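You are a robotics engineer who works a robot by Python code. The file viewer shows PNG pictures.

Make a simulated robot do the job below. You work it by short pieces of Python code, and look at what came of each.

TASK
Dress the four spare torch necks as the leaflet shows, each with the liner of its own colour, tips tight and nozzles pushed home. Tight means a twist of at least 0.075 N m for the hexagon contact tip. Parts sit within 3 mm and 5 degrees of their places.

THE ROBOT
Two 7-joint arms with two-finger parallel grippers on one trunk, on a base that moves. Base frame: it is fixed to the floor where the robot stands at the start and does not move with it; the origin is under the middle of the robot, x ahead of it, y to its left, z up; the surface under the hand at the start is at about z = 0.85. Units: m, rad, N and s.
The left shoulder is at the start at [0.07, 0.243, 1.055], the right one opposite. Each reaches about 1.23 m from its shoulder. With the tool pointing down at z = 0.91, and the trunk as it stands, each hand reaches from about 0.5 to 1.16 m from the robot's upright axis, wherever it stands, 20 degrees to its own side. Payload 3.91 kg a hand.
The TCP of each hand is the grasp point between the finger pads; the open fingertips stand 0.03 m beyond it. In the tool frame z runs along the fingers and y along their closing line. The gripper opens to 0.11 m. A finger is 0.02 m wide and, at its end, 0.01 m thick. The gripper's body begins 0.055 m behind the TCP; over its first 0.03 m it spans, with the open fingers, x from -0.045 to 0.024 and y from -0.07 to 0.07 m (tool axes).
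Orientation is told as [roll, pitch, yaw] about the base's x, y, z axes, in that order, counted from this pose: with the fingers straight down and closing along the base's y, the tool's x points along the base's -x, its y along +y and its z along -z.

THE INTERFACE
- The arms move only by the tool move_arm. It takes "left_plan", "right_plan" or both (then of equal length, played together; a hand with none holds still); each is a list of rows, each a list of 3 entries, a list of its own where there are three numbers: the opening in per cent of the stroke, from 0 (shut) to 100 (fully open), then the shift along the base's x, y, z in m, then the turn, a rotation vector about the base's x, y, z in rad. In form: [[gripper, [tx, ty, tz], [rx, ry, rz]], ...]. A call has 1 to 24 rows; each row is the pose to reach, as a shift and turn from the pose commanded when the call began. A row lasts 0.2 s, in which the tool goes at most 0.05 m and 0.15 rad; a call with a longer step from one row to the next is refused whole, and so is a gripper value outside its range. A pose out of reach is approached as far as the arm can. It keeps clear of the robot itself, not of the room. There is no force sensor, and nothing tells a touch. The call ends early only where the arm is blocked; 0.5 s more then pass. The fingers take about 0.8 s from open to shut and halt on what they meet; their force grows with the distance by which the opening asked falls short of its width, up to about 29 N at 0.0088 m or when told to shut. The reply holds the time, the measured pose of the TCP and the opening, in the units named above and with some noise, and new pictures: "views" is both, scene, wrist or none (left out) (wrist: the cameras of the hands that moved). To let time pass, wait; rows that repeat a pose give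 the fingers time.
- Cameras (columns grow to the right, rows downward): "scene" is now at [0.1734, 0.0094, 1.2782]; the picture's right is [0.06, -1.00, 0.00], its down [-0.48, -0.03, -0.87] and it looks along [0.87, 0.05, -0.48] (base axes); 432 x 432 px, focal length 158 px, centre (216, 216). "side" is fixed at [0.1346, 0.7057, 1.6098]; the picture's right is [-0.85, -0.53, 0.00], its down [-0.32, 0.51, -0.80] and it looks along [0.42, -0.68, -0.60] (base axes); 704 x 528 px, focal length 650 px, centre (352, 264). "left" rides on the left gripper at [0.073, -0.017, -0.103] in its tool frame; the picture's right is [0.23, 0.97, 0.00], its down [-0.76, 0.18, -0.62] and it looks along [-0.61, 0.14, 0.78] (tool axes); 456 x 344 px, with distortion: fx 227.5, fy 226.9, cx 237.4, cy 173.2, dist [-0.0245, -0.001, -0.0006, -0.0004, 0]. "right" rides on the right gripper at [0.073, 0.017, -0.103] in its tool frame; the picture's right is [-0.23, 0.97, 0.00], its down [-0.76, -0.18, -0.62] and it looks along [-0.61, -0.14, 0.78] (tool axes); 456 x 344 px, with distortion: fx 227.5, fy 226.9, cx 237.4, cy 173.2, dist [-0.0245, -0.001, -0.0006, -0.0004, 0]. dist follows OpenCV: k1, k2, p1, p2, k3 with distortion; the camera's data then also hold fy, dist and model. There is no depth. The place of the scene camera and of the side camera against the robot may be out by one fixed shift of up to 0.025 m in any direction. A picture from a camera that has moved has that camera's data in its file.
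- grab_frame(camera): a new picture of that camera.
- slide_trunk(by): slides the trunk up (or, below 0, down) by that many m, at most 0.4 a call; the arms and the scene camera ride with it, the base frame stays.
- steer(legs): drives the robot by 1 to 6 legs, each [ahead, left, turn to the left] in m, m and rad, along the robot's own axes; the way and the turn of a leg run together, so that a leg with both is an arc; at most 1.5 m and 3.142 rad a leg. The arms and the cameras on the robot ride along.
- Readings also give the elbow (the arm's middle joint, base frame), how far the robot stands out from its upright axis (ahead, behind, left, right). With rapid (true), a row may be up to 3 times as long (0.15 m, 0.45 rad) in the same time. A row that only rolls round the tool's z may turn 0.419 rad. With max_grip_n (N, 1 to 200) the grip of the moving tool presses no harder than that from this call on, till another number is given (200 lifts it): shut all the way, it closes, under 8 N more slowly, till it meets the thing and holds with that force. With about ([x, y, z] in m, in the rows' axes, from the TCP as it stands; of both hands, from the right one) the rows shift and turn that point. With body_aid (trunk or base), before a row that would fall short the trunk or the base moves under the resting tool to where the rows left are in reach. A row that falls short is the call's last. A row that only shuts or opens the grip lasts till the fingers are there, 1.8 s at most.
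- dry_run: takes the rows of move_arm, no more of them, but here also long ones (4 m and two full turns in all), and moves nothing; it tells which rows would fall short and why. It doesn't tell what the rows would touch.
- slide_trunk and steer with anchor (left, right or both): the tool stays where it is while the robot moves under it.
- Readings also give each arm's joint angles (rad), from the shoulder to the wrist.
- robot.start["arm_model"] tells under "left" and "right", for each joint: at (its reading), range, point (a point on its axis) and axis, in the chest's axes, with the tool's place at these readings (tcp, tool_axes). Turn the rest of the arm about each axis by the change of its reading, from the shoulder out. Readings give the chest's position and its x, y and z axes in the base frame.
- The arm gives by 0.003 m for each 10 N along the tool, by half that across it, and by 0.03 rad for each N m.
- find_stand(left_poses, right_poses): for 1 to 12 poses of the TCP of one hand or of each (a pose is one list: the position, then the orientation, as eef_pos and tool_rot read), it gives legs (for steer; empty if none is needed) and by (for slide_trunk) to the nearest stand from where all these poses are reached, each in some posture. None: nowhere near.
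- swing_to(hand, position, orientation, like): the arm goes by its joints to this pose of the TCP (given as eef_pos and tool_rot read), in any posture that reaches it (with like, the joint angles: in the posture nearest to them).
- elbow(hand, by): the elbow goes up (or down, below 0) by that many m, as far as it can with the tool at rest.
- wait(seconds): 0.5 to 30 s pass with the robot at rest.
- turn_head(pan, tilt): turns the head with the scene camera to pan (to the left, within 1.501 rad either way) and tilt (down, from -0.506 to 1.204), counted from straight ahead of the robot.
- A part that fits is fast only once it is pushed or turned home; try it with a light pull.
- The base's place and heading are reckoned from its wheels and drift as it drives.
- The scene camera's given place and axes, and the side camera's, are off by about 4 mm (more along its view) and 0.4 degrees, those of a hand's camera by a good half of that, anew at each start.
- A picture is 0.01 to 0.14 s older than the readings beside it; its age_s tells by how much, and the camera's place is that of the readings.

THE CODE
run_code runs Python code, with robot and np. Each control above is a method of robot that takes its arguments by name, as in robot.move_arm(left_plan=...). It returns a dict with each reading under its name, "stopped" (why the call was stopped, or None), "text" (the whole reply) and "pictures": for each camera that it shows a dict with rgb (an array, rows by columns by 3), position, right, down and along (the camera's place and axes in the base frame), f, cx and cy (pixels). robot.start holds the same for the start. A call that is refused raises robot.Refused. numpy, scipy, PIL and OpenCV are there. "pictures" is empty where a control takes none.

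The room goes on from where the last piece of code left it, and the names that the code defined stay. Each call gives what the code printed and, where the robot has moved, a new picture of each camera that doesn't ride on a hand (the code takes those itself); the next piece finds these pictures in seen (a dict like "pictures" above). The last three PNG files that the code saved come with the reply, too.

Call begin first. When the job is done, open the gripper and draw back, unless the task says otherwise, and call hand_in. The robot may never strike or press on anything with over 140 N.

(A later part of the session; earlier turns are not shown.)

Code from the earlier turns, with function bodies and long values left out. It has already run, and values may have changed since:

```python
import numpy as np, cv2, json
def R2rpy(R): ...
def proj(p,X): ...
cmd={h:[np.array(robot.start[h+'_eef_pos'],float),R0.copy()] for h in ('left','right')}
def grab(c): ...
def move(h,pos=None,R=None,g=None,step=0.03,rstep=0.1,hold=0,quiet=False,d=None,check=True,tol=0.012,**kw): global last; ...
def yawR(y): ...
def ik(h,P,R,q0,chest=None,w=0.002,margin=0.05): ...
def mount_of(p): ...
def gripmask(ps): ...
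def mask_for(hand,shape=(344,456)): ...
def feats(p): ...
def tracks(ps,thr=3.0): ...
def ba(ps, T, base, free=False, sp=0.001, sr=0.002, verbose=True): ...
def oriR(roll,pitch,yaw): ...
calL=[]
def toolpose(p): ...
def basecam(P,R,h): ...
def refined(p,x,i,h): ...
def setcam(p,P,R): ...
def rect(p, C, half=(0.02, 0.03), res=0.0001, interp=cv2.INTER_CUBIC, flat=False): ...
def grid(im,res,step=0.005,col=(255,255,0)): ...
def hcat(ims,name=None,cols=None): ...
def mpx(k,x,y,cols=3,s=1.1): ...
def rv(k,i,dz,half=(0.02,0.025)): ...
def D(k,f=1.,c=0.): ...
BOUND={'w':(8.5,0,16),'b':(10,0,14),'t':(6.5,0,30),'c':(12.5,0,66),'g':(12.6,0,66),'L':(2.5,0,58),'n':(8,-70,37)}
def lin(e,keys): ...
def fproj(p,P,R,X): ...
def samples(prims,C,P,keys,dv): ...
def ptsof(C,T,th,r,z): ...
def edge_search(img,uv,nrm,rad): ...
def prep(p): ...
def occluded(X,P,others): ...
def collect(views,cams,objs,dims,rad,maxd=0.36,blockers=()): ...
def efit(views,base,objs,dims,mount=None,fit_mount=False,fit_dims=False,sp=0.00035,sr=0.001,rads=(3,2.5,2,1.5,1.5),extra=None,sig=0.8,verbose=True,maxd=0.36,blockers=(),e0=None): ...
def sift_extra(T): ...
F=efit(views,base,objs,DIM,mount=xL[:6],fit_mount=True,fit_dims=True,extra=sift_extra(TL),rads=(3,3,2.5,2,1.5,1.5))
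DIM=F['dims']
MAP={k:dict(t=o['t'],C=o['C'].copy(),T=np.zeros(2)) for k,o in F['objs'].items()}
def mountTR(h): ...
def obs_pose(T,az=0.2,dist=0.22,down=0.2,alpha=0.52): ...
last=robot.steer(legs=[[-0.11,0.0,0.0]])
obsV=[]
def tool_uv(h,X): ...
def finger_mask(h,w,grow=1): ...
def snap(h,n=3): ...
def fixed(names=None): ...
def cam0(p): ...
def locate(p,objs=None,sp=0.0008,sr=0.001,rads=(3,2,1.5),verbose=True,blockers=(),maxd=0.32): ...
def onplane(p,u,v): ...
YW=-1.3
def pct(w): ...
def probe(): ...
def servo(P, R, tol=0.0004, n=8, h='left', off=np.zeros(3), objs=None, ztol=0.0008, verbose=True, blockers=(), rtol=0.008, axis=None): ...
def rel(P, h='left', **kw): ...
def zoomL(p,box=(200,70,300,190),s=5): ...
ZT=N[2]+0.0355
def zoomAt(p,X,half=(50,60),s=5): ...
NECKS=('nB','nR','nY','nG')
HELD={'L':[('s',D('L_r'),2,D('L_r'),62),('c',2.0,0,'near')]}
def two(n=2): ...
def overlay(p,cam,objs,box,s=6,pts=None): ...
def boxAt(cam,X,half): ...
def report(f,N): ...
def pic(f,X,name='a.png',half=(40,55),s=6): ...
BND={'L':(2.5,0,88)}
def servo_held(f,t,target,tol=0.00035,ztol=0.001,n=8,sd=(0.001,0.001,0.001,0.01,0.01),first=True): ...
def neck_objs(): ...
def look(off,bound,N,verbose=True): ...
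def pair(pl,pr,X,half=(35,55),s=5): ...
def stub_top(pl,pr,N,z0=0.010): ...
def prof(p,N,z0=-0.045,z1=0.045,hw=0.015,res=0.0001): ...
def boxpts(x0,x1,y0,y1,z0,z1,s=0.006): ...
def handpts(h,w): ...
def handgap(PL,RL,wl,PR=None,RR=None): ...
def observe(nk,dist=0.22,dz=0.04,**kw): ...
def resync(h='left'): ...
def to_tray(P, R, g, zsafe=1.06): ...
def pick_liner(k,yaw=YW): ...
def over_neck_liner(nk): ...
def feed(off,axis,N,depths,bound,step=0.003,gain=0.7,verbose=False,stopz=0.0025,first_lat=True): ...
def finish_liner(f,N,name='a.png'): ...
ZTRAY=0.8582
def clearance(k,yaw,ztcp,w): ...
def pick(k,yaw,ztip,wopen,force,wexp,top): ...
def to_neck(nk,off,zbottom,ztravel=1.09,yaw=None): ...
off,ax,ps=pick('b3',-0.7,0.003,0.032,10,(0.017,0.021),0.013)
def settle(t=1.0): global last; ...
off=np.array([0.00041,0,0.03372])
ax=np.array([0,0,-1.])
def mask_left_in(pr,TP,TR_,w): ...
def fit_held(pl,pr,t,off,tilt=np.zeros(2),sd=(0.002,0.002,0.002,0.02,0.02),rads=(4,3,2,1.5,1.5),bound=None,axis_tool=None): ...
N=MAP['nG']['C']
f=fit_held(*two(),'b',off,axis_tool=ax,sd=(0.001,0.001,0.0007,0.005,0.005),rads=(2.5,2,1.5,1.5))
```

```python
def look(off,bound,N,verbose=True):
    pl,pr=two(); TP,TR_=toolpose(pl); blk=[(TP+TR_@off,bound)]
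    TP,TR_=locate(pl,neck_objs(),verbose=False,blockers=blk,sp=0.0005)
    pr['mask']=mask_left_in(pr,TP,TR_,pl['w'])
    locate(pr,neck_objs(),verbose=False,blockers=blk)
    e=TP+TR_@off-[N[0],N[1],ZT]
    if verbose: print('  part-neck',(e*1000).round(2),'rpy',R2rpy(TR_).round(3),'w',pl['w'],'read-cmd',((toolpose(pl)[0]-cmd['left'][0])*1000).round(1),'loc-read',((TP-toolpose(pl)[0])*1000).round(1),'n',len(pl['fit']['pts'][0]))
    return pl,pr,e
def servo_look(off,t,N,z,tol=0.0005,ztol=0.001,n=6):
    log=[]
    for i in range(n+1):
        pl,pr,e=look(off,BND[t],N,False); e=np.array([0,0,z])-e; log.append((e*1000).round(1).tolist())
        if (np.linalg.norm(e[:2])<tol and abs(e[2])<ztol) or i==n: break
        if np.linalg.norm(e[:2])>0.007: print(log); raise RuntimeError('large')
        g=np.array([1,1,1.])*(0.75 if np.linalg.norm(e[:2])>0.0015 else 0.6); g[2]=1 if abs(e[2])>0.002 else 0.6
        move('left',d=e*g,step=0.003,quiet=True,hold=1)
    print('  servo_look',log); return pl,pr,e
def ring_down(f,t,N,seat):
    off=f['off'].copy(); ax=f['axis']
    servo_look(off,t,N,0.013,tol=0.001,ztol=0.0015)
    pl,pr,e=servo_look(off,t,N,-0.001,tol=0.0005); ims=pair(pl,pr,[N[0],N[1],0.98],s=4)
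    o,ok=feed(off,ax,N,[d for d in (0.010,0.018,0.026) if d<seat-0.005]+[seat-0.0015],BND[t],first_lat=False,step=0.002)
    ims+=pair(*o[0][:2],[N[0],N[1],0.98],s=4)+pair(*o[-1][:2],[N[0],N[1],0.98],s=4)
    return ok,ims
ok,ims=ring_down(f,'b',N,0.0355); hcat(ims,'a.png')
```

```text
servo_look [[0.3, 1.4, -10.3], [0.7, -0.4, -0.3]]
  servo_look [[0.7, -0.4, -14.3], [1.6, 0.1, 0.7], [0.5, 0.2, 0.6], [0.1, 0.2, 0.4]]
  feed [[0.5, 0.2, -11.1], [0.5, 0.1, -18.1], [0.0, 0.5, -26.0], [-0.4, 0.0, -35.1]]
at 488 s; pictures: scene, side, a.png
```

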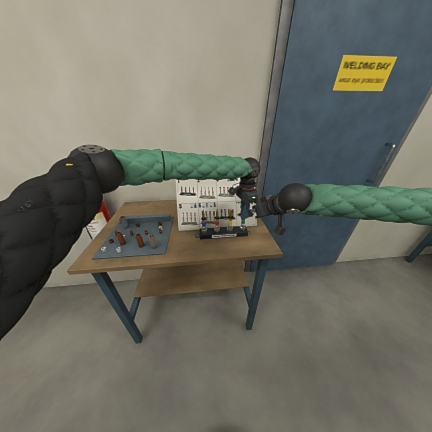

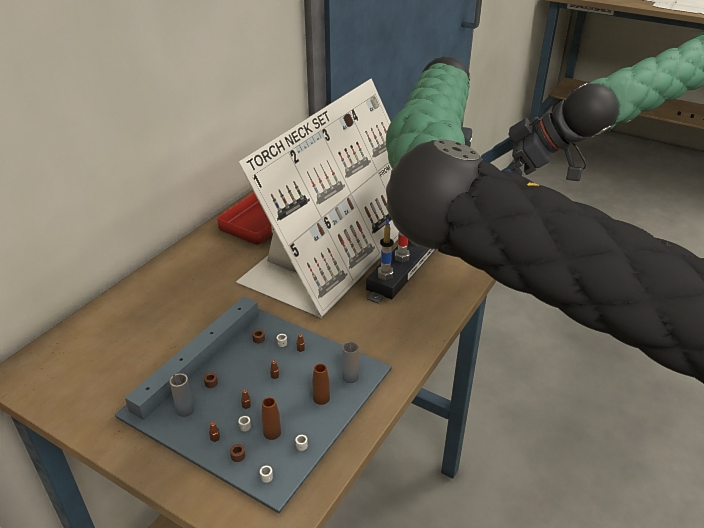

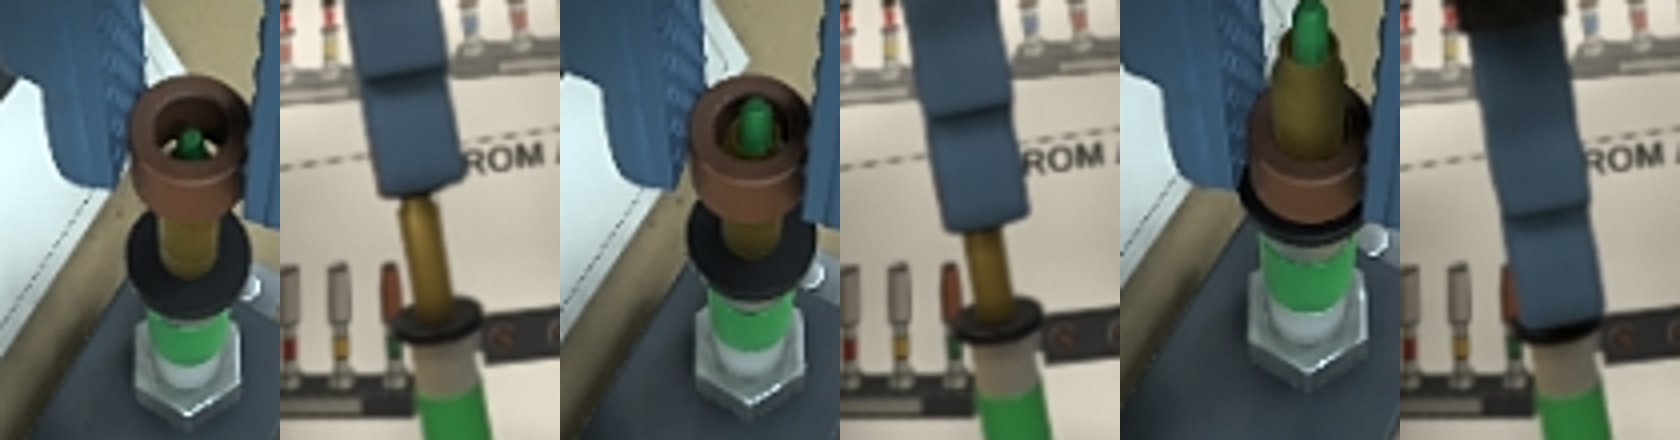

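```python
def release(N,w=0.031,up=0.055):
    move('left',g=pct(w),hold=3,quiet=True); move('left',d=[0,0,up],step=0.008,quiet=True)
    return look(np.array([0,0,0.03]),(1,0,1),N,False)
pl,pr,e=release(N)
hcat([prof(pr,N,-0.09,0.02,0.02,0.00015),prof(pl,N,-0.09,0.02,0.02,0.00015),prof(obsV[3],MAP['nB']['C'],-0.09,0.02,0.02,0.00015),prof(obsV[3],MAP['nY']['C'],-0.09,0.02,0.02,0.00015)],'a.png')
```

```text
at 492 s; pictures: scene, side, a.png
```

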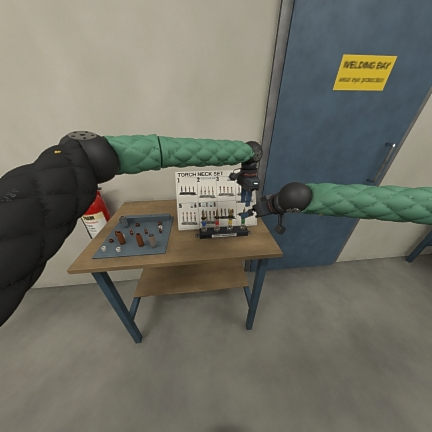

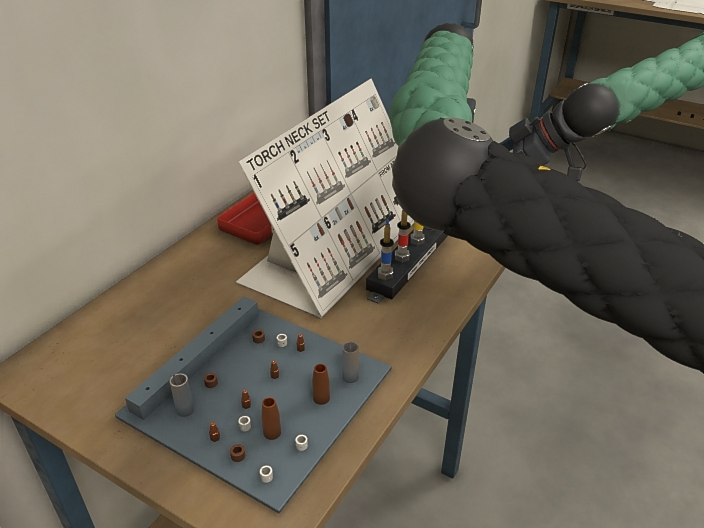

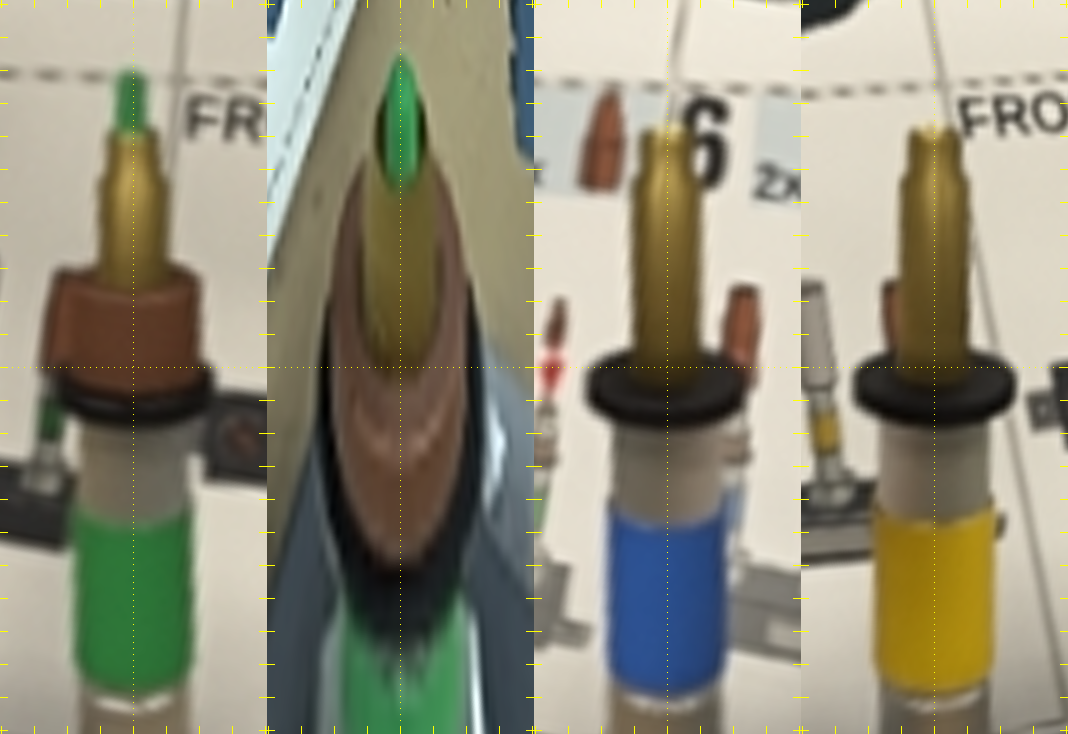

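```python
d2=dict(DIM,n_rn=8.5,n_b1=-19.5,n_b0=-43.0)
base_n=[('c',D('n_rc'),D('n_ct',-1),'near'),('s',D('n_rb'),-41,D('n_rb'),-22),('c',D('n_rn'),D('n_b1'),'near'),('c',D('n_rb'),D('n_b0'),'near')]
pn=base_n+[('c',D('n_rc'),0,'far2'),('s',D('n_rs'),1,D('n_rs'),27),('c',D('n_rs'),0,'near')]
ob={k:dict(MAP[k],sd=[0]*5,prims=pn) for k in NECKS}
vs=calL+obsV
g=efit(vs,[c for c in F['cams'][:16]]+[p['cam'] for p in obsV],ob,d2,fit_dims=True,sp=0.0002,sr=0.0003,rads=(2.5,2,1.5,1.5))
print({k:round(float(v),2) for k,v in g['dims'].items() if k[0]=='n'})
for k in('n_rn','n_b1','n_b0','n_rb'): DIM[k]=g['dims'][k]
PN={0:pn,1:base_n+[('s',D('n_rs'),15,D('n_rs'),27),('c',D('n_rc'),-2,'side')],2:base_n+[('c',D('n_rc'),-2,'side')],3:base_n[1:]}
def samples(prims,C,P,keys,dv):
    v=P-C; dist=np.linalg.norm(v); a0=np.arctan2(v[1],v[0]); dh=np.hypot(v[0],v[1]); out=[]
    ppm=227/dist/1000
    for pr in prims:
        if pr[0]=='c':
            r,z=lin(pr[1],keys),lin(pr[2],keys); n=int(np.clip(2*np.pi*(r@dv)*ppm/1.5,10,60))
            th=np.arange(n)*2*np.pi/n; c=np.cos(th)
            th=th[{'all':c>-2,'near':c>0.25,'far':c<-0.1,'far2':(c<0)&(c>-0.75),'side':abs(c)<0.2}[pr[3]]]
            for t in th: out.append((a0+t,r,z,a0+t+0.01,r,z))
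        else:
            r0,z0,r1,z1=[lin(e,keys) for e in pr[1:5]]
            L=abs((z1-z0)@dv); n=int(np.clip(L*ppm*dh/dist/1.5,0,40)); sl=((r1-r0)@dv)/((z1-z0)@dv)
            for f in (np.arange(n)+.5)/max(n,1):
                r=r0+(r1-r0)*f; z=z0+(z1-z0)*f
                c=((r@dv)/1000+sl*(v[2]-(z@dv)/1000))/max(dh,1e-6)
                if abs(c)<0.9:
                    for sg in(-1,1): t=a0+sg*np.arccos(c); out.append((t,r,z,t,r+(r1-r0)*0.01,z+(z1-z0)*0.01))
    return out
for k in NECKS: MAP[k]['prims']=PN[0]
MAP['nG']['prims']=PN[1]
def do_ring(k,yaw,nk,name):
    t=k[0]; N=MAP[nk]['C']
    move('left',[*cmd['left'][0][:2],1.09],quiet=True); observe(nk,dist=0.24)
    if t=='b': off,ax,ps=pick(k,yaw,0.003,0.032,10,(0.017,0.021),0.013); seat=0.0355
    else: off,ax,ps=pick(k,yaw,0.003,0.029,8,(0.0135,0.018),0.014); seat=0.0225
    to_neck(nk,off,ZT+0.022); settle(0.6)
    f=fit_held(*two(),t,off,axis_tool=ax,sd=(0.001,0.001,0.0007,0.005,0.005),rads=(2.5,2,1.5,1.5)); report(f,N)
    if np.linalg.norm(f['off']-off)>0.0018 or f['H']['med']>0.3 or f['H']['n']<40:
        pic(f,[N[0],N[1],1.005],name); raise RuntimeError('odd in-hand fit')
    ok,ims=ring_down(f,t,N,seat); ims=ims[2:]
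    if ok:
        MAP[nk]['prims']=PN[1 if t=='b' else 2]
        pl,pr,e=release(N,0.031 if t=='b' else 0.029,seat+0.02); ims+=pair(pl,pr,[N[0],N[1],0.98],s=4)
    hcat(ims,name)
    if not ok: raise RuntimeError('held up')
print([(y,clearance('b4',y,0.8912,0.032)) for y in (0.4,0.2,0,-0.2)])
do_ring('b4',0.1,'nY','a.png')
```

```text
edges 6223 median 0.17 mount [0. 0. 0. 0. 0. 0.] [0. 0. 0. 0. 0. 0.]
{'n_rc': 12.17, 'n_rs': 5.44, 'n_rt': 3.71, 'n_h': 35.5, 'n_ct': 3.73, 'n_rb': 9.08, 'n_rn': 8.27, 'n_b1': -19.64, 'n_b0': -42.79}
[(0.4, (np.float64(0.014760293947132075), 'rack')), (0.2, (np.float64(0.020978196939399396), 'rack')), (0, (np.float64(0.01955871638241275), 'w4')), (-0.2, (np.float64(0.01617133352750407), 'w4'))]
b4 clearance (np.float64(0.02131883345557574), 'w4')
  servo [[3.0, 3.0, -0.5], [-0.1, 0.4, 0.4]] rot [-0.5 -1.9 -0.3] loc-read [0.  0.8 0.4] n 344 0.14
  servo [[-0.6, -0.2, 0.8]] rot [-0.  -0.6 -1.1] loc-read [-0.8 -0.4 -0.6] n 334 0.12
  servo [[-0.1, -1.6, -0.2], [-0.0, -0.1, 0.2]] rot [ 0.3 -1.1 -0.9] loc-read [-0.2 -0.1 -0.2] n 353 0.12
grip 0.0193 off [-0.12  0.43 32.85]
  part-neck mm [-1.33 -1.87 23.88] tilt [4. 3.] sd [0.2  0.25 0.26 4.9  4.84] off [-0.12  0.11 32.84] n 79 0.1
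  servo_look [[1.3, 1.8, -11.0], [-0.0, -0.6, 1.3]]
  servo_look [[-0.1, -0.7, -12.7], [0.3, -0.0, 0.7]]
  feed [[0.3, -0.3, -10.0], [0.0, -0.2, -17.3], [-0.5, 0.3, -25.6], [-0.6, -0.0, -34.6]]
at 542 s; pictures: scene, side, a.png
```

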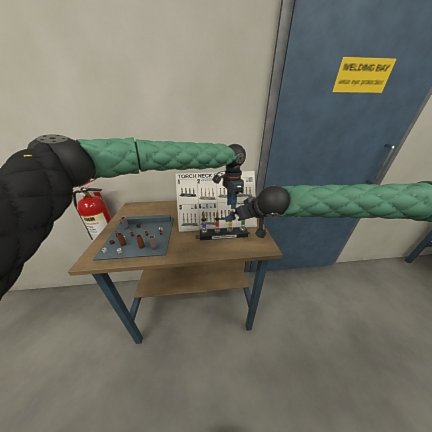

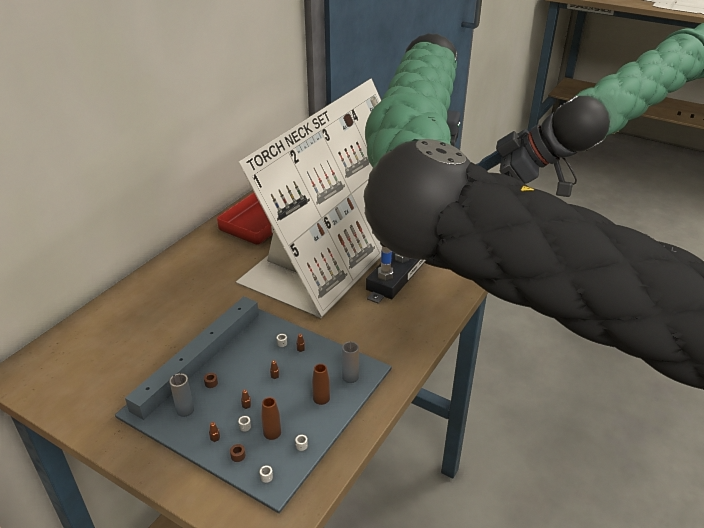

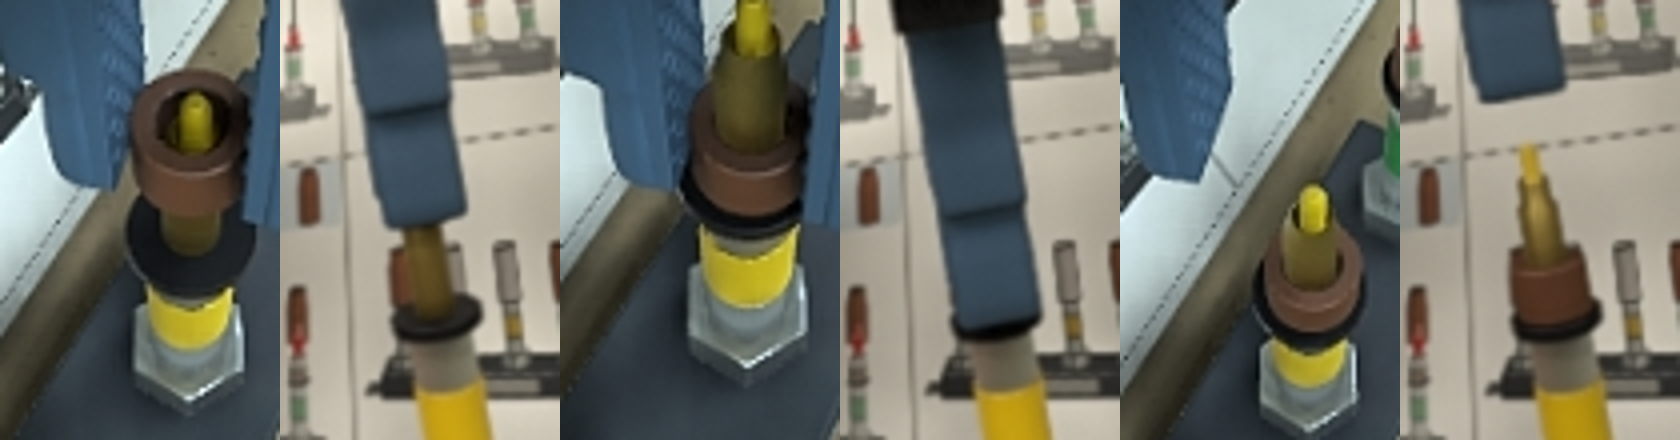

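```python
def pick(k,yaw,ztip,wopen,force,wexp,top):
    C=MAP[k]['C'].copy(); R=yawR(yaw); zg=ZTRAY+ztip+0.03; zh=ZTRAY+top+0.008+0.03
    print(k,'clearance',clearance(k,yaw,zg,wopen))
    to_tray(C,R,pct(wopen))
    z1=max(0.965,zh+0.015)
    move('left',[C[0],C[1],z1],step=0.02,quiet=True); settle(0.8)
    p,e=servo([C[0],C[1],z1],R,tol=0.0015,ztol=0.003)
    move('left',d=[0,0,zh-z1+e[2]],step=0.007,quiet=True)
    p,e=servo([C[0],C[1],zh],R,tol=0.001,ztol=0.0015)
    move('left',d=[e[0]*0.5,e[1]*0.5,zg-zh+e[2]+0.0004],step=0.004,quiet=True)
    pa,e=servo([C[0],C[1],zg],R,tol=0.0006,ztol=0.0007)
    o=MAP.pop(k)
    move('left',g=0,hold=4,max_grip_n=force,quiet=True); settle(0.6); pb=snap('left',2); w=last['left_gripper_width']
    TP,TR_=locate(pb,verbose=False); off=TR_.T@(np.r_[C[:2],ZTRAY]-TP); print('grip',w,'off',(off*1000).round(2)); off[1]=0
    if not wexp[0]<w<wexp[1]: MAP[k]=o; raise RuntimeError('bad grip')
    move('left',d=[0,0,0.015],step=0.004,quiet=True); settle(0.5); pc=snap('left',2)
    move('left',d=[0,0,0.055],step=0.01,quiet=True)
    return off,TR_.T@[0,0,1.],(pa,pb,pc)
def best_yaw(k,ztip,w,ys=np.arange(-2.2,0.61,0.1)):
    c=[(round(clearance(k,y,ZTRAY+ztip+0.03,w)[0],3),-abs(y-YW),round(float(y),2)) for y in ys]; c=[(min(a,0.02),b,y) for a,b,y in c]
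    return max(c)[2],max(c)[0]
y,c=best_yaw('b2',0.003,0.032); print(y,c); do_ring('b2',y,'nR','a.png')
y,c=best_yaw('b1',0.003,0.032); print(y,c); do_ring('b1',y,'nB','b.png')
```

```text
-0.5 0.011
b2 clearance (np.float64(0.010592675257073192), 'rack')
  servo [[1.2, 0.3, 1.1]] rot [-2.  -0.8 -1.7] loc-read [-0.6 -0.3 -0.2] n 296 0.12
  servo [[1.3, 1.7, -1.1], [0.0, -0.1, -0.7]] rot [-1.8 -0.2 -1.1] loc-read [ 0.3 -0.3  0.4] n 367 0.14
  servo [[0.2, -0.9, -0.4], [0.3, 0.6, 0.4], [0.2, 0.1, 0.2]] rot [-1.3 -1.2 -1.3] loc-read [-0.5  0.3 -0.7] n 393 0.15
grip 0.0182 off [-0.75 -0.11 33.43]
  part-neck mm [-1.33 -0.38 21.4 ] tilt [-7.  3.] sd [0.22 0.25 0.25 4.94 4.89] off [ 0.07  0.21 33.51] n 79 0.16
  servo_look [[1.4, 0.4, -8.4], [0.2, -0.4, -0.6]]
  servo_look [[0.2, -0.4, -14.6], [0.5, -0.5, 1.4], [-0.1, -0.1, 0.3]]
  feed [[0.2, -0.3, -8.9], [0.2, 0.1, -15.9], [-0.2, -0.8, -25.7], [0.7, 0.1, -32.4]]
-1.0 0.013
b1 clearance (np.float64(0.013027445921233075), 't1')
  servo [[2.3, 0.3, -1.6], [0.3, 0.4, 0.6]] rot [-3.1  0.2  1.2] loc-read [-0.6  0.4 -0.5] n 363 0.1
  servo [[0.3, 0.4, -0.0]] rot [-3.7  0.3  1.2] loc-read [-0.2 -0.  -0.6] n 405 0.11
  servo [[-0.4, 0.1, -0.8], [-0.4, 0.2, 0.2]] rot [-3.3  0.3  0.7] loc-read [-0.8  0.   0.8] n 393 0.13
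grip 0.0189 off [ 0.37 -0.05 32.89]
  part-neck mm [-0.49 -1.25 22.03] tilt [-1. -4.] sd [0.22 0.26 0.23 4.92 4.87] off [ 0.35  0.17 32.68] n 81 0.12
  servo_look [[0.5, 1.2, -9.1], [0.8, -0.3, -0.3]]
  servo_look [[0.8, -0.3, -14.3], [0.5, 0.4, -1.0], [0.2, 0.4, -0.3]]
  feed [[0.8, 0.3, -11.3], [-0.7, 0.0, -18.3], [0.7, -0.5, -28.3], [-0.2, 1.2, -34.8]]
at 645 s; pictures: scene, side, a.png, b.png
```

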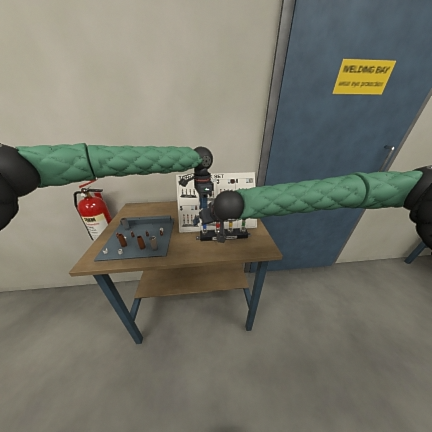

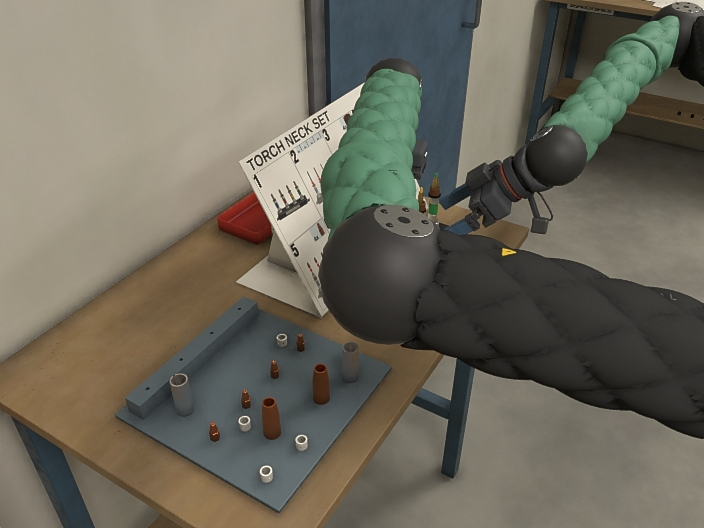

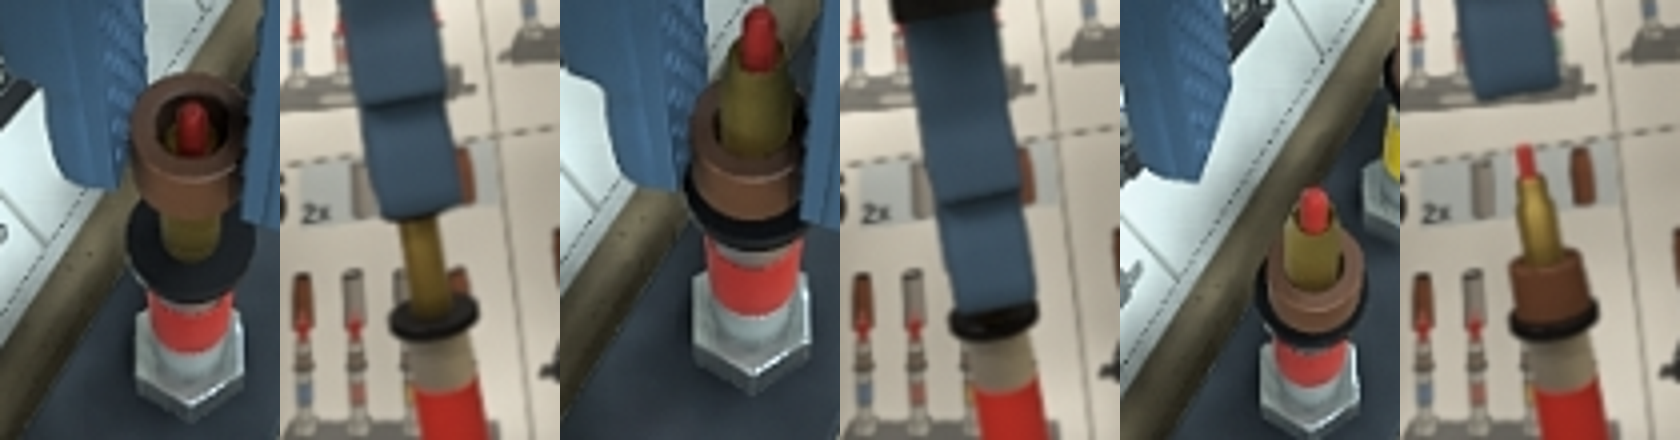

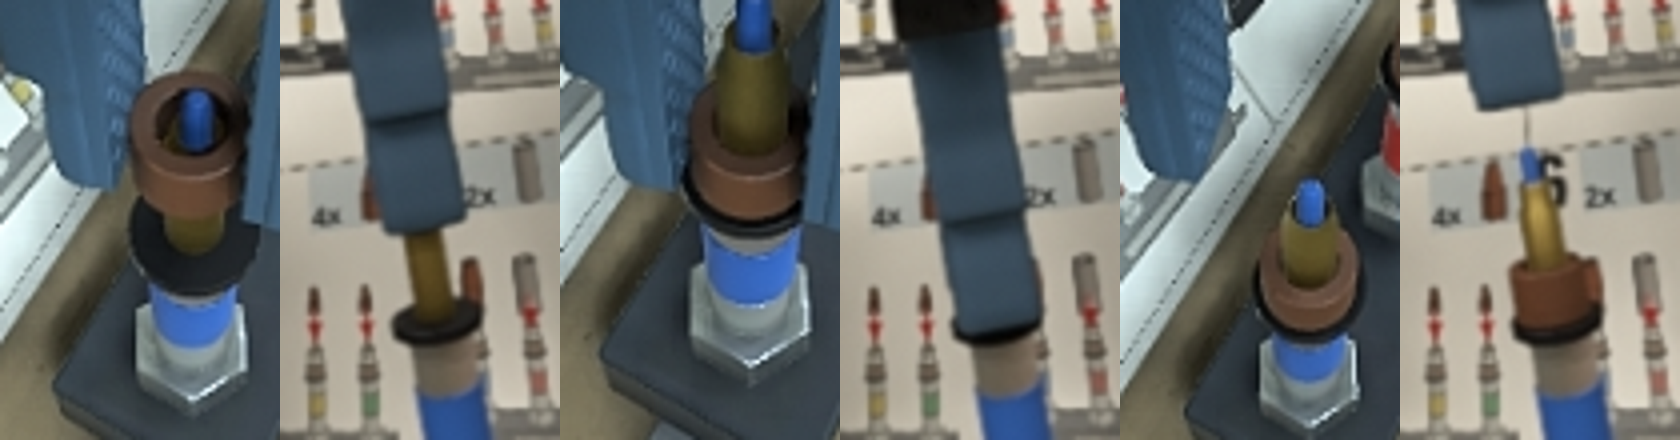

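```python
for k in ('w1','w2','w3','w4'): print(k,best_yaw(k,0.003,0.029))
y,c=best_yaw('w3',0.003,0.029); do_ring('w3',y,'nB','a.png')
```

```text
w1 (-1.3, 0.02)
w2 (-0.4, np.float64(0.02))
w3 (0.0, np.float64(0.006))
w4 (0.2, np.float64(0.019))
w3 clearance (np.float64(0.005500469667440189), 't2')
  servo [[1.7, 1.9, -0.0], [1.0, 0.2, -0.0]] rot [ 1.9 -0.   2.5] loc-read [-0.7 -0.   0.3] n 347 0.14
  servo [[1.5, -0.9, 0.3], [0.6, -0.1, -0.4]] rot [ 2.  -0.8  2.2] loc-read [0.5 0.4 0.1] n 301 0.16
  servo [[-1.7, 0.0, -1.4], [1.1, 0.9, 0.1], [0.0, 0.0, 0.1]] rot [ 2.4 -0.2  2.4] loc-read [-1.   0.6 -0.1] n 232 0.19
grip 0.016 off [-0.06  0.15 32.33]
  part-neck mm [-0.96 -0.09 23.77] tilt [1. 0.] sd [0.27 0.28 0.27 4.91 4.8 ] off [-0.03  0.14 32.43] n 73 0.17
  servo_look [[0.9, -0.1, -10.8], [0.7, 1.2, 0.3], [0.4, 0.5, 2.0], [0.0, -0.4, -1.0]]
  servo_look [[0.0, -0.4, -15.0], [0.8, -1.2, 1.1], [1.2, 1.0, 1.8], [-1.2, -0.8, 0.7], [-0.6, 0.1, 0.5], [-1.1, -1.2, -0.3], [0.8, 0.4, 0.2]]
  feed [[-0.5, -0.4, -10.1], [0.3, -0.3, -20.3]]
at 705 s; pictures: scene, side, a.png
```

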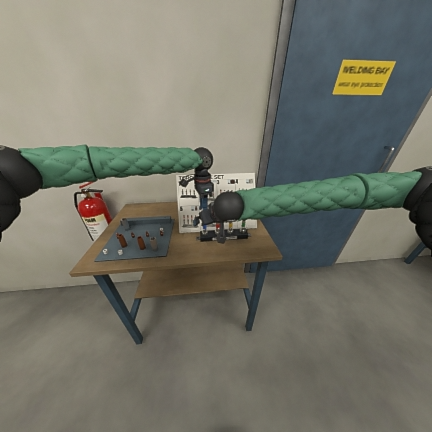

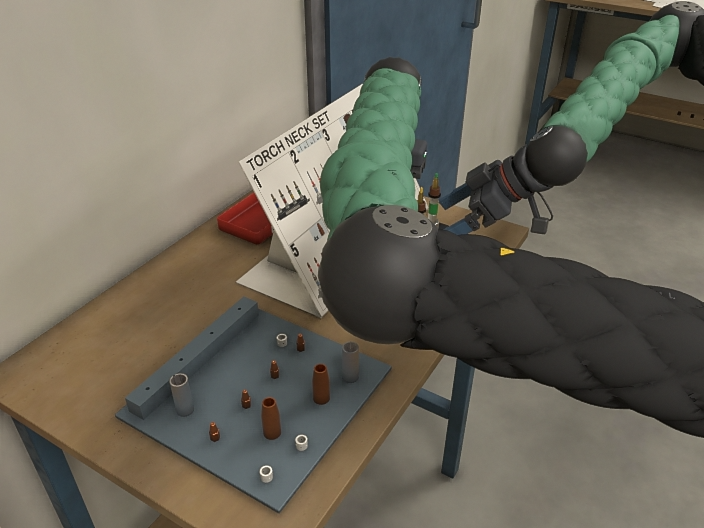

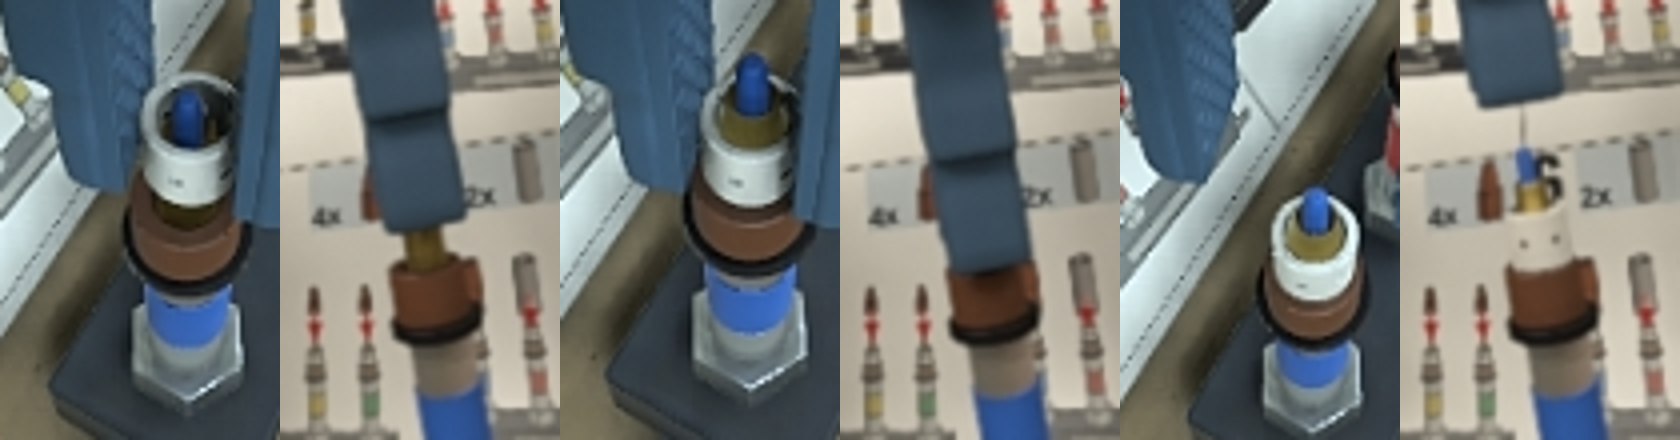

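```python
y,c=best_yaw('w1',0.003,0.029); do_ring('w1',y,'nR','a.png')
y,c=best_yaw('w2',0.003,0.029); do_ring('w2',y,'nY','b.png')
```

```text
w1 clearance (np.float64(0.02555742865185766), 'c1')
  servo [[0.8, -0.7, -1.1]] rot [-3.8 -4.   0.1] loc-read [-1.1 -0.  -0.1] n 200 0.13
  servo [[0.7, 0.8, 1.0], [-0.3, 0.8, 0.9]] rot [-2.3 -4.5  0.9] loc-read [-0.4 -0.2 -0.2] n 146 0.14
  servo [[-0.4, 2.2, -0.5], [0.5, -0.5, 0.3], [0.6, -0.5, -0.8], [-0.0, -0.4, 0.8], [0.0, -0.4, 0.7], [0.2, 0.3, 0.7]] rot [-0.9  2.5  1.3] loc-read [ 0.4  0.5 -0.6] n 133 0.16
grip 0.0158 off [ 0.72  0.94 32.79]
  part-neck mm [-0.93 -1.21 21.86] tilt [-0.  1.] sd [0.26 0.3  0.38 4.91 4.81] off [ 0.4   0.07 32.48] n 64 0.15
  servo_look [[0.9, 1.1, -9.0], [-0.9, 2.0, -0.9], [-0.2, -0.6, 1.1]]
  servo_look [[-0.2, -0.6, -12.9], [0.1, -0.9, -1.8], [0.7, -0.0, -1.1], [0.6, -0.1, 0.2], [0.6, -0.2, 0.3], [0.0, 0.7, 0.9], [-0.1, 0.5, -0.6]]
  feed [[0.2, -0.4, -9.3], [0.1, 0.3, -20.2]]
w2 clearance (np.float64(0.01994663565465625), 'c1')
  servo [[3.6, 0.8, 0.4], [-0.4, 0.1, -0.9]] rot [ 3.1 -4.5  0.7] loc-read [-0.3  0.2  0.3] n 299 0.12
  servo [[-0.4, 0.6, -0.3]] rot [ 3.  -4.8  1.1] loc-read [-0.9 -0.1 -0.7] n 197 0.14
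  servo [[-2.7, 1.0, 0.2], [0.5, -0.5, 0.4], [0.5, -0.1, 0.1]] rot [-3.3  3.9  1. ] loc-read [ 0.  -0.7 -0.6] n 176 0.13
grip 0.0157 off [ 0.51  0.62 33.36]
  part-neck mm [-0.52 -1.97 20.98] tilt [ 6. -1.] sd [0.26 0.26 0.25 4.91 4.82] off [ 0.24  0.1  33.17] n 70 0.18
  servo_look [[0.5, 1.9, -8.1], [0.3, 0.1, -1.4]]
  servo_look [[0.3, 0.1, -15.4], [-0.6, -0.4, -0.2], [0.2, -0.5, 0.3], [-0.2, 0.6, 0.9], [-0.5, 0.5, 0.5], [-0.1, 0.3, -0.7]]
  feed [[-0.6, 0.2, -10.6], [-0.3, -0.1, -21.0]]
at 816 s; pictures: scene, side, a.png, b.png
```

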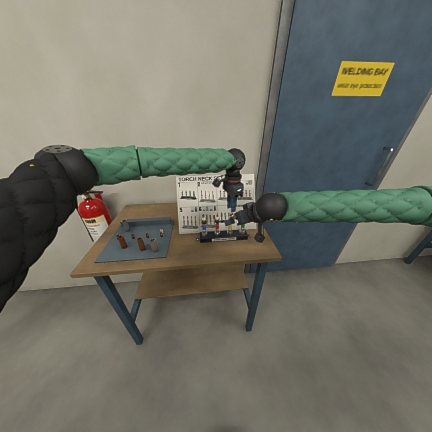

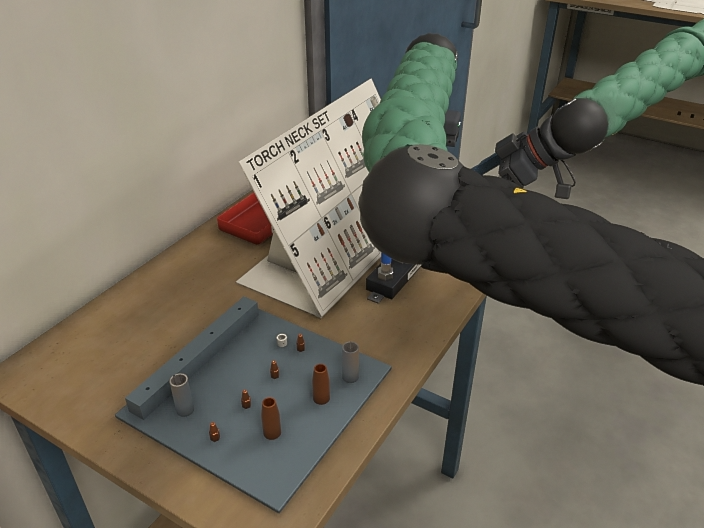

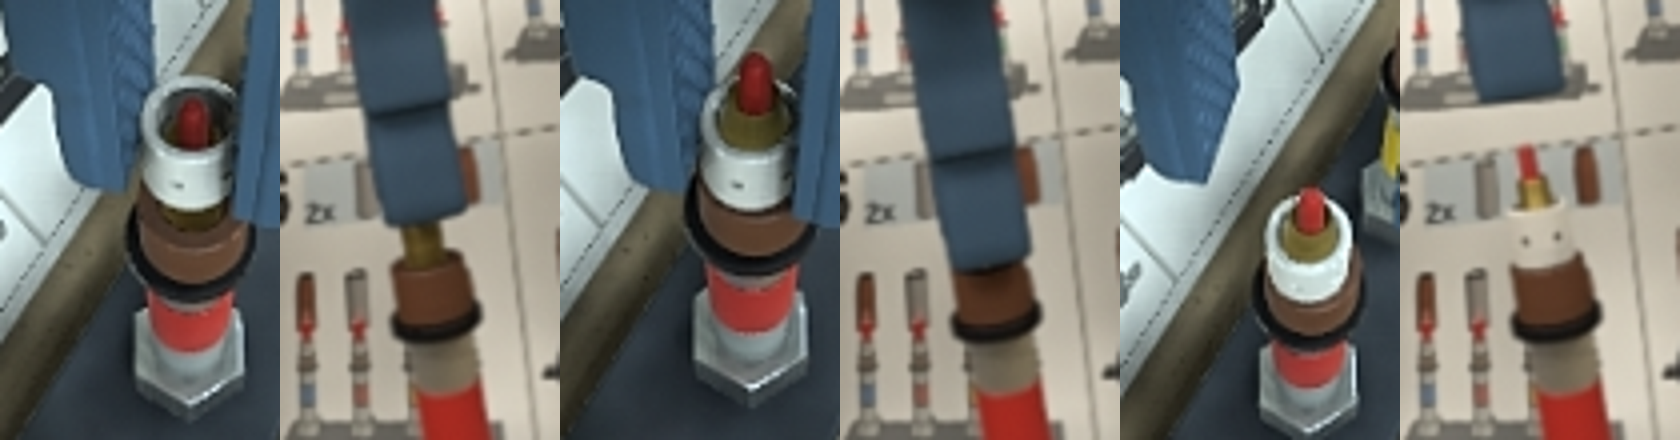

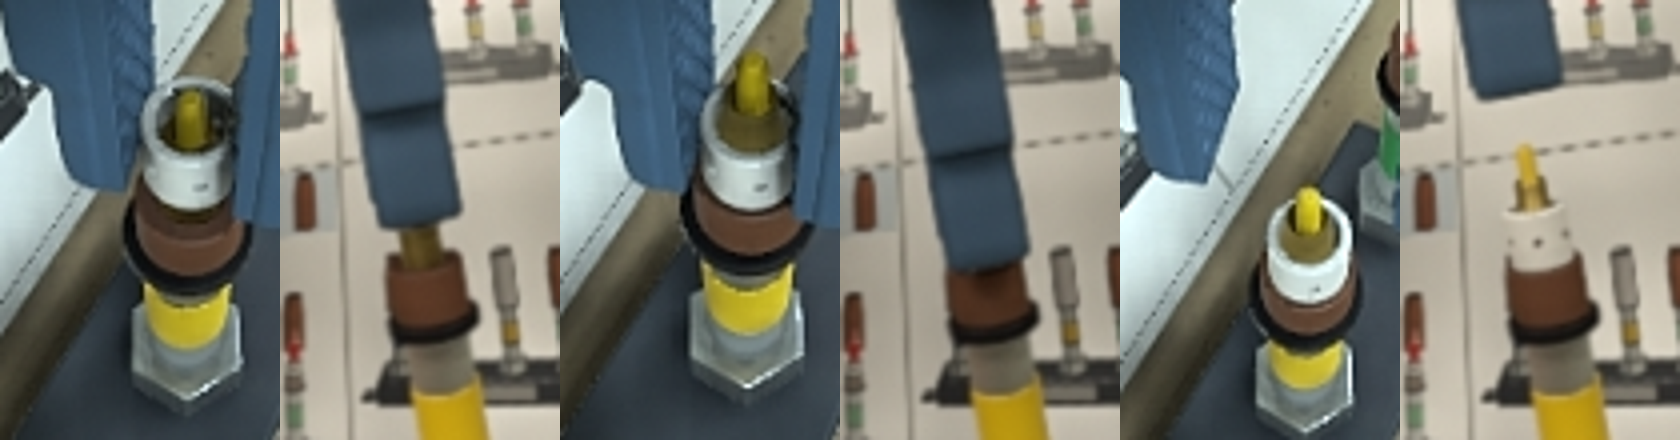

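```python
y,c=best_yaw('w4',0.003,0.029); do_ring('w4',y,'nG','a.png')
print(last['text'])
tipV=[]
to_tray([0.62,0.13],yawR(-0.2),100)
for P,o in [([0.63,0.12,0.965],[0,0,0.1]),([0.63,0.21,0.965],[0,0,-0.3]),([0.63,0.29,0.97],[0,0,-0.2]),([0.62,0.27,0.98],[0,0,-1.4]),([0.62,0.18,0.97],[0,0,-1.5]),([0.62,0.11,0.965],[0,0,-1.3])]:
    move('left',P,oriR(*o),quiet=True); settle(1.0); p=snap('left',4); locate(p); tipV.append(p)
ims=[]
for k in('t1','t2','t3','t4'):
    C=MAP[k]['C']; cand=[]
    for p in tipV:
        q=setcam(p,*p['cam']); u,v=proj(q,np.r_[C[:2],0.87])[0]
        if 15<u<440 and 15<v<200 and p['mask'][int(v),int(u)]: cand.append((np.linalg.norm(C-q['position']),q))
    cand.sort(key=lambda a:a[0])
    for _,q in (cand+cand)[:3]: ims.append(grid(rect(q,np.r_[C[:2],ZTRAY+0.012],(0.018,0.016),flat=True)[0],0.0001))
ims=[ims[j*3+i] for i in range(3) for j in range(4)]
hcat([np.clip(i*1.3,0,255).astype(np.uint8) for i in ims],'b.png',4)
```

```text
w4 clearance (np.float64(0.019310883824041118), 't4')
  servo [[2.0, 0.8, -0.9], [-0.4, -0.1, 0.7]] rot [ 0.5 -0.6  3.1] loc-read [0.  0.2 0.2] n 182 0.14
  servo [[-1.8, 1.2, -0.7], [0.7, 0.3, 0.3]] rot [ 0.1 -0.1  3.2] loc-read [-0.5  0.1  0.7] n 190 0.19
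  servo [[0.4, -1.0, 0.2], [0.1, -0.5, 0.0]] rot [ 0.2 -0.5  3. ] loc-read [-0.5  0.2  0.1] n 200 0.14
grip 0.0157 off [-0.77 -0.06 32.75]
  part-neck mm [-1.    0.71 21.32] tilt [3. 2.] sd [0.26 0.29 0.3  4.92 4.84] off [ 0.02  0.24 32.83] n 70 0.17
  servo_look [[0.9, -0.8, -8.4], [1.1, 0.5, -1.4], [0.5, 0.5, 0.2]]
  servo_look [[0.5, 0.5, -13.8], [-0.8, 0.9, -0.8], [-0.2, -0.1, -0.7]]
  feed [[0.1, 0.6, -10.1], [0.1, 0.6, -21.3]]
time: 868.0
left_eef_pos: [0.5786, -0.3099, 1.0442]
left_tool_rot: [-0.005, 0.005, -1.297]
left_gripper_width: 0.0286
left_joint angles: [1.761, 0.093, -1.7, 1.337, 1.778, -1.506, -0.07]
left_elbow: [0.3666, 0.151, 1.2666]
right_eef_pos: [0.472, -0.3318, 1.0293]
right_tool_rot: [-0.001, -0.848, 0.307]
right_gripper_width: 0.11
right_joint angles: [1.751, 1.114, -1.789, 2.3, -2.311, 0.995, -2.009]
right_elbow: [0.0977, -0.8144, 1.2109]
trunk travel left (down, up): [-0.613, 0.327]
robot x, y, heading: [-0.2391, -0.1014, -0.003]
stands out: [0.878, 0.27, 0.333, 0.799]
chest position: [-0.2278, -0.1072, 1.1681]
chest axes: [[0.9999, -0.0017, -0.0099], [0.0017, 1.0, 0.0039], [0.0099, -0.0039, 0.9999]]
head pan, tilt: [-0.099, 0.55]
left loc [0.6272 0.1214 0.965 ] rpy [0.002  0.0043 0.0967] vs read [-0.39  0.15  0.12] [-0.   0.2  0.1] n 127 med 0.13
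left loc [0.6283 0.2097 0.9633] rpy [-0.0051  0.0085 -0.2989] vs read [-0.93 -0.35 -0.19] [-0.2  0.3  0.2] n 79 med 0.16
left loc [0.6261 0.2894 0.9706] rpy [-0.0049  0.0017 -0.2035] vs read [-1.28 -0.1  -0.47] [0.1 0.4 0.1] n 202 med 0.11
left loc [0.6191 0.2702 0.9801] rpy [-0.004   0.0027 -1.3962] vs read [-0.43 -0.07  0.78] [-0.1 -0.  -0.5] n 223 med 0.12
left loc [0.6183 0.1796 0.9703] rpy [-0.0028  0.006  -1.4994] vs read [-0.63 -0.1   0.88] [-0.   0.2 -0. ] n 129 med 0.09
left loc [0.6218 0.1081 0.9637] rpy [-0.0038  0.0034 -1.2999] vs read [-0.57  0.    0.04] [-0.   0.2  0.1] n 157 med 0.11
at 891 s; pictures: scene, side, a.png, b.png
```

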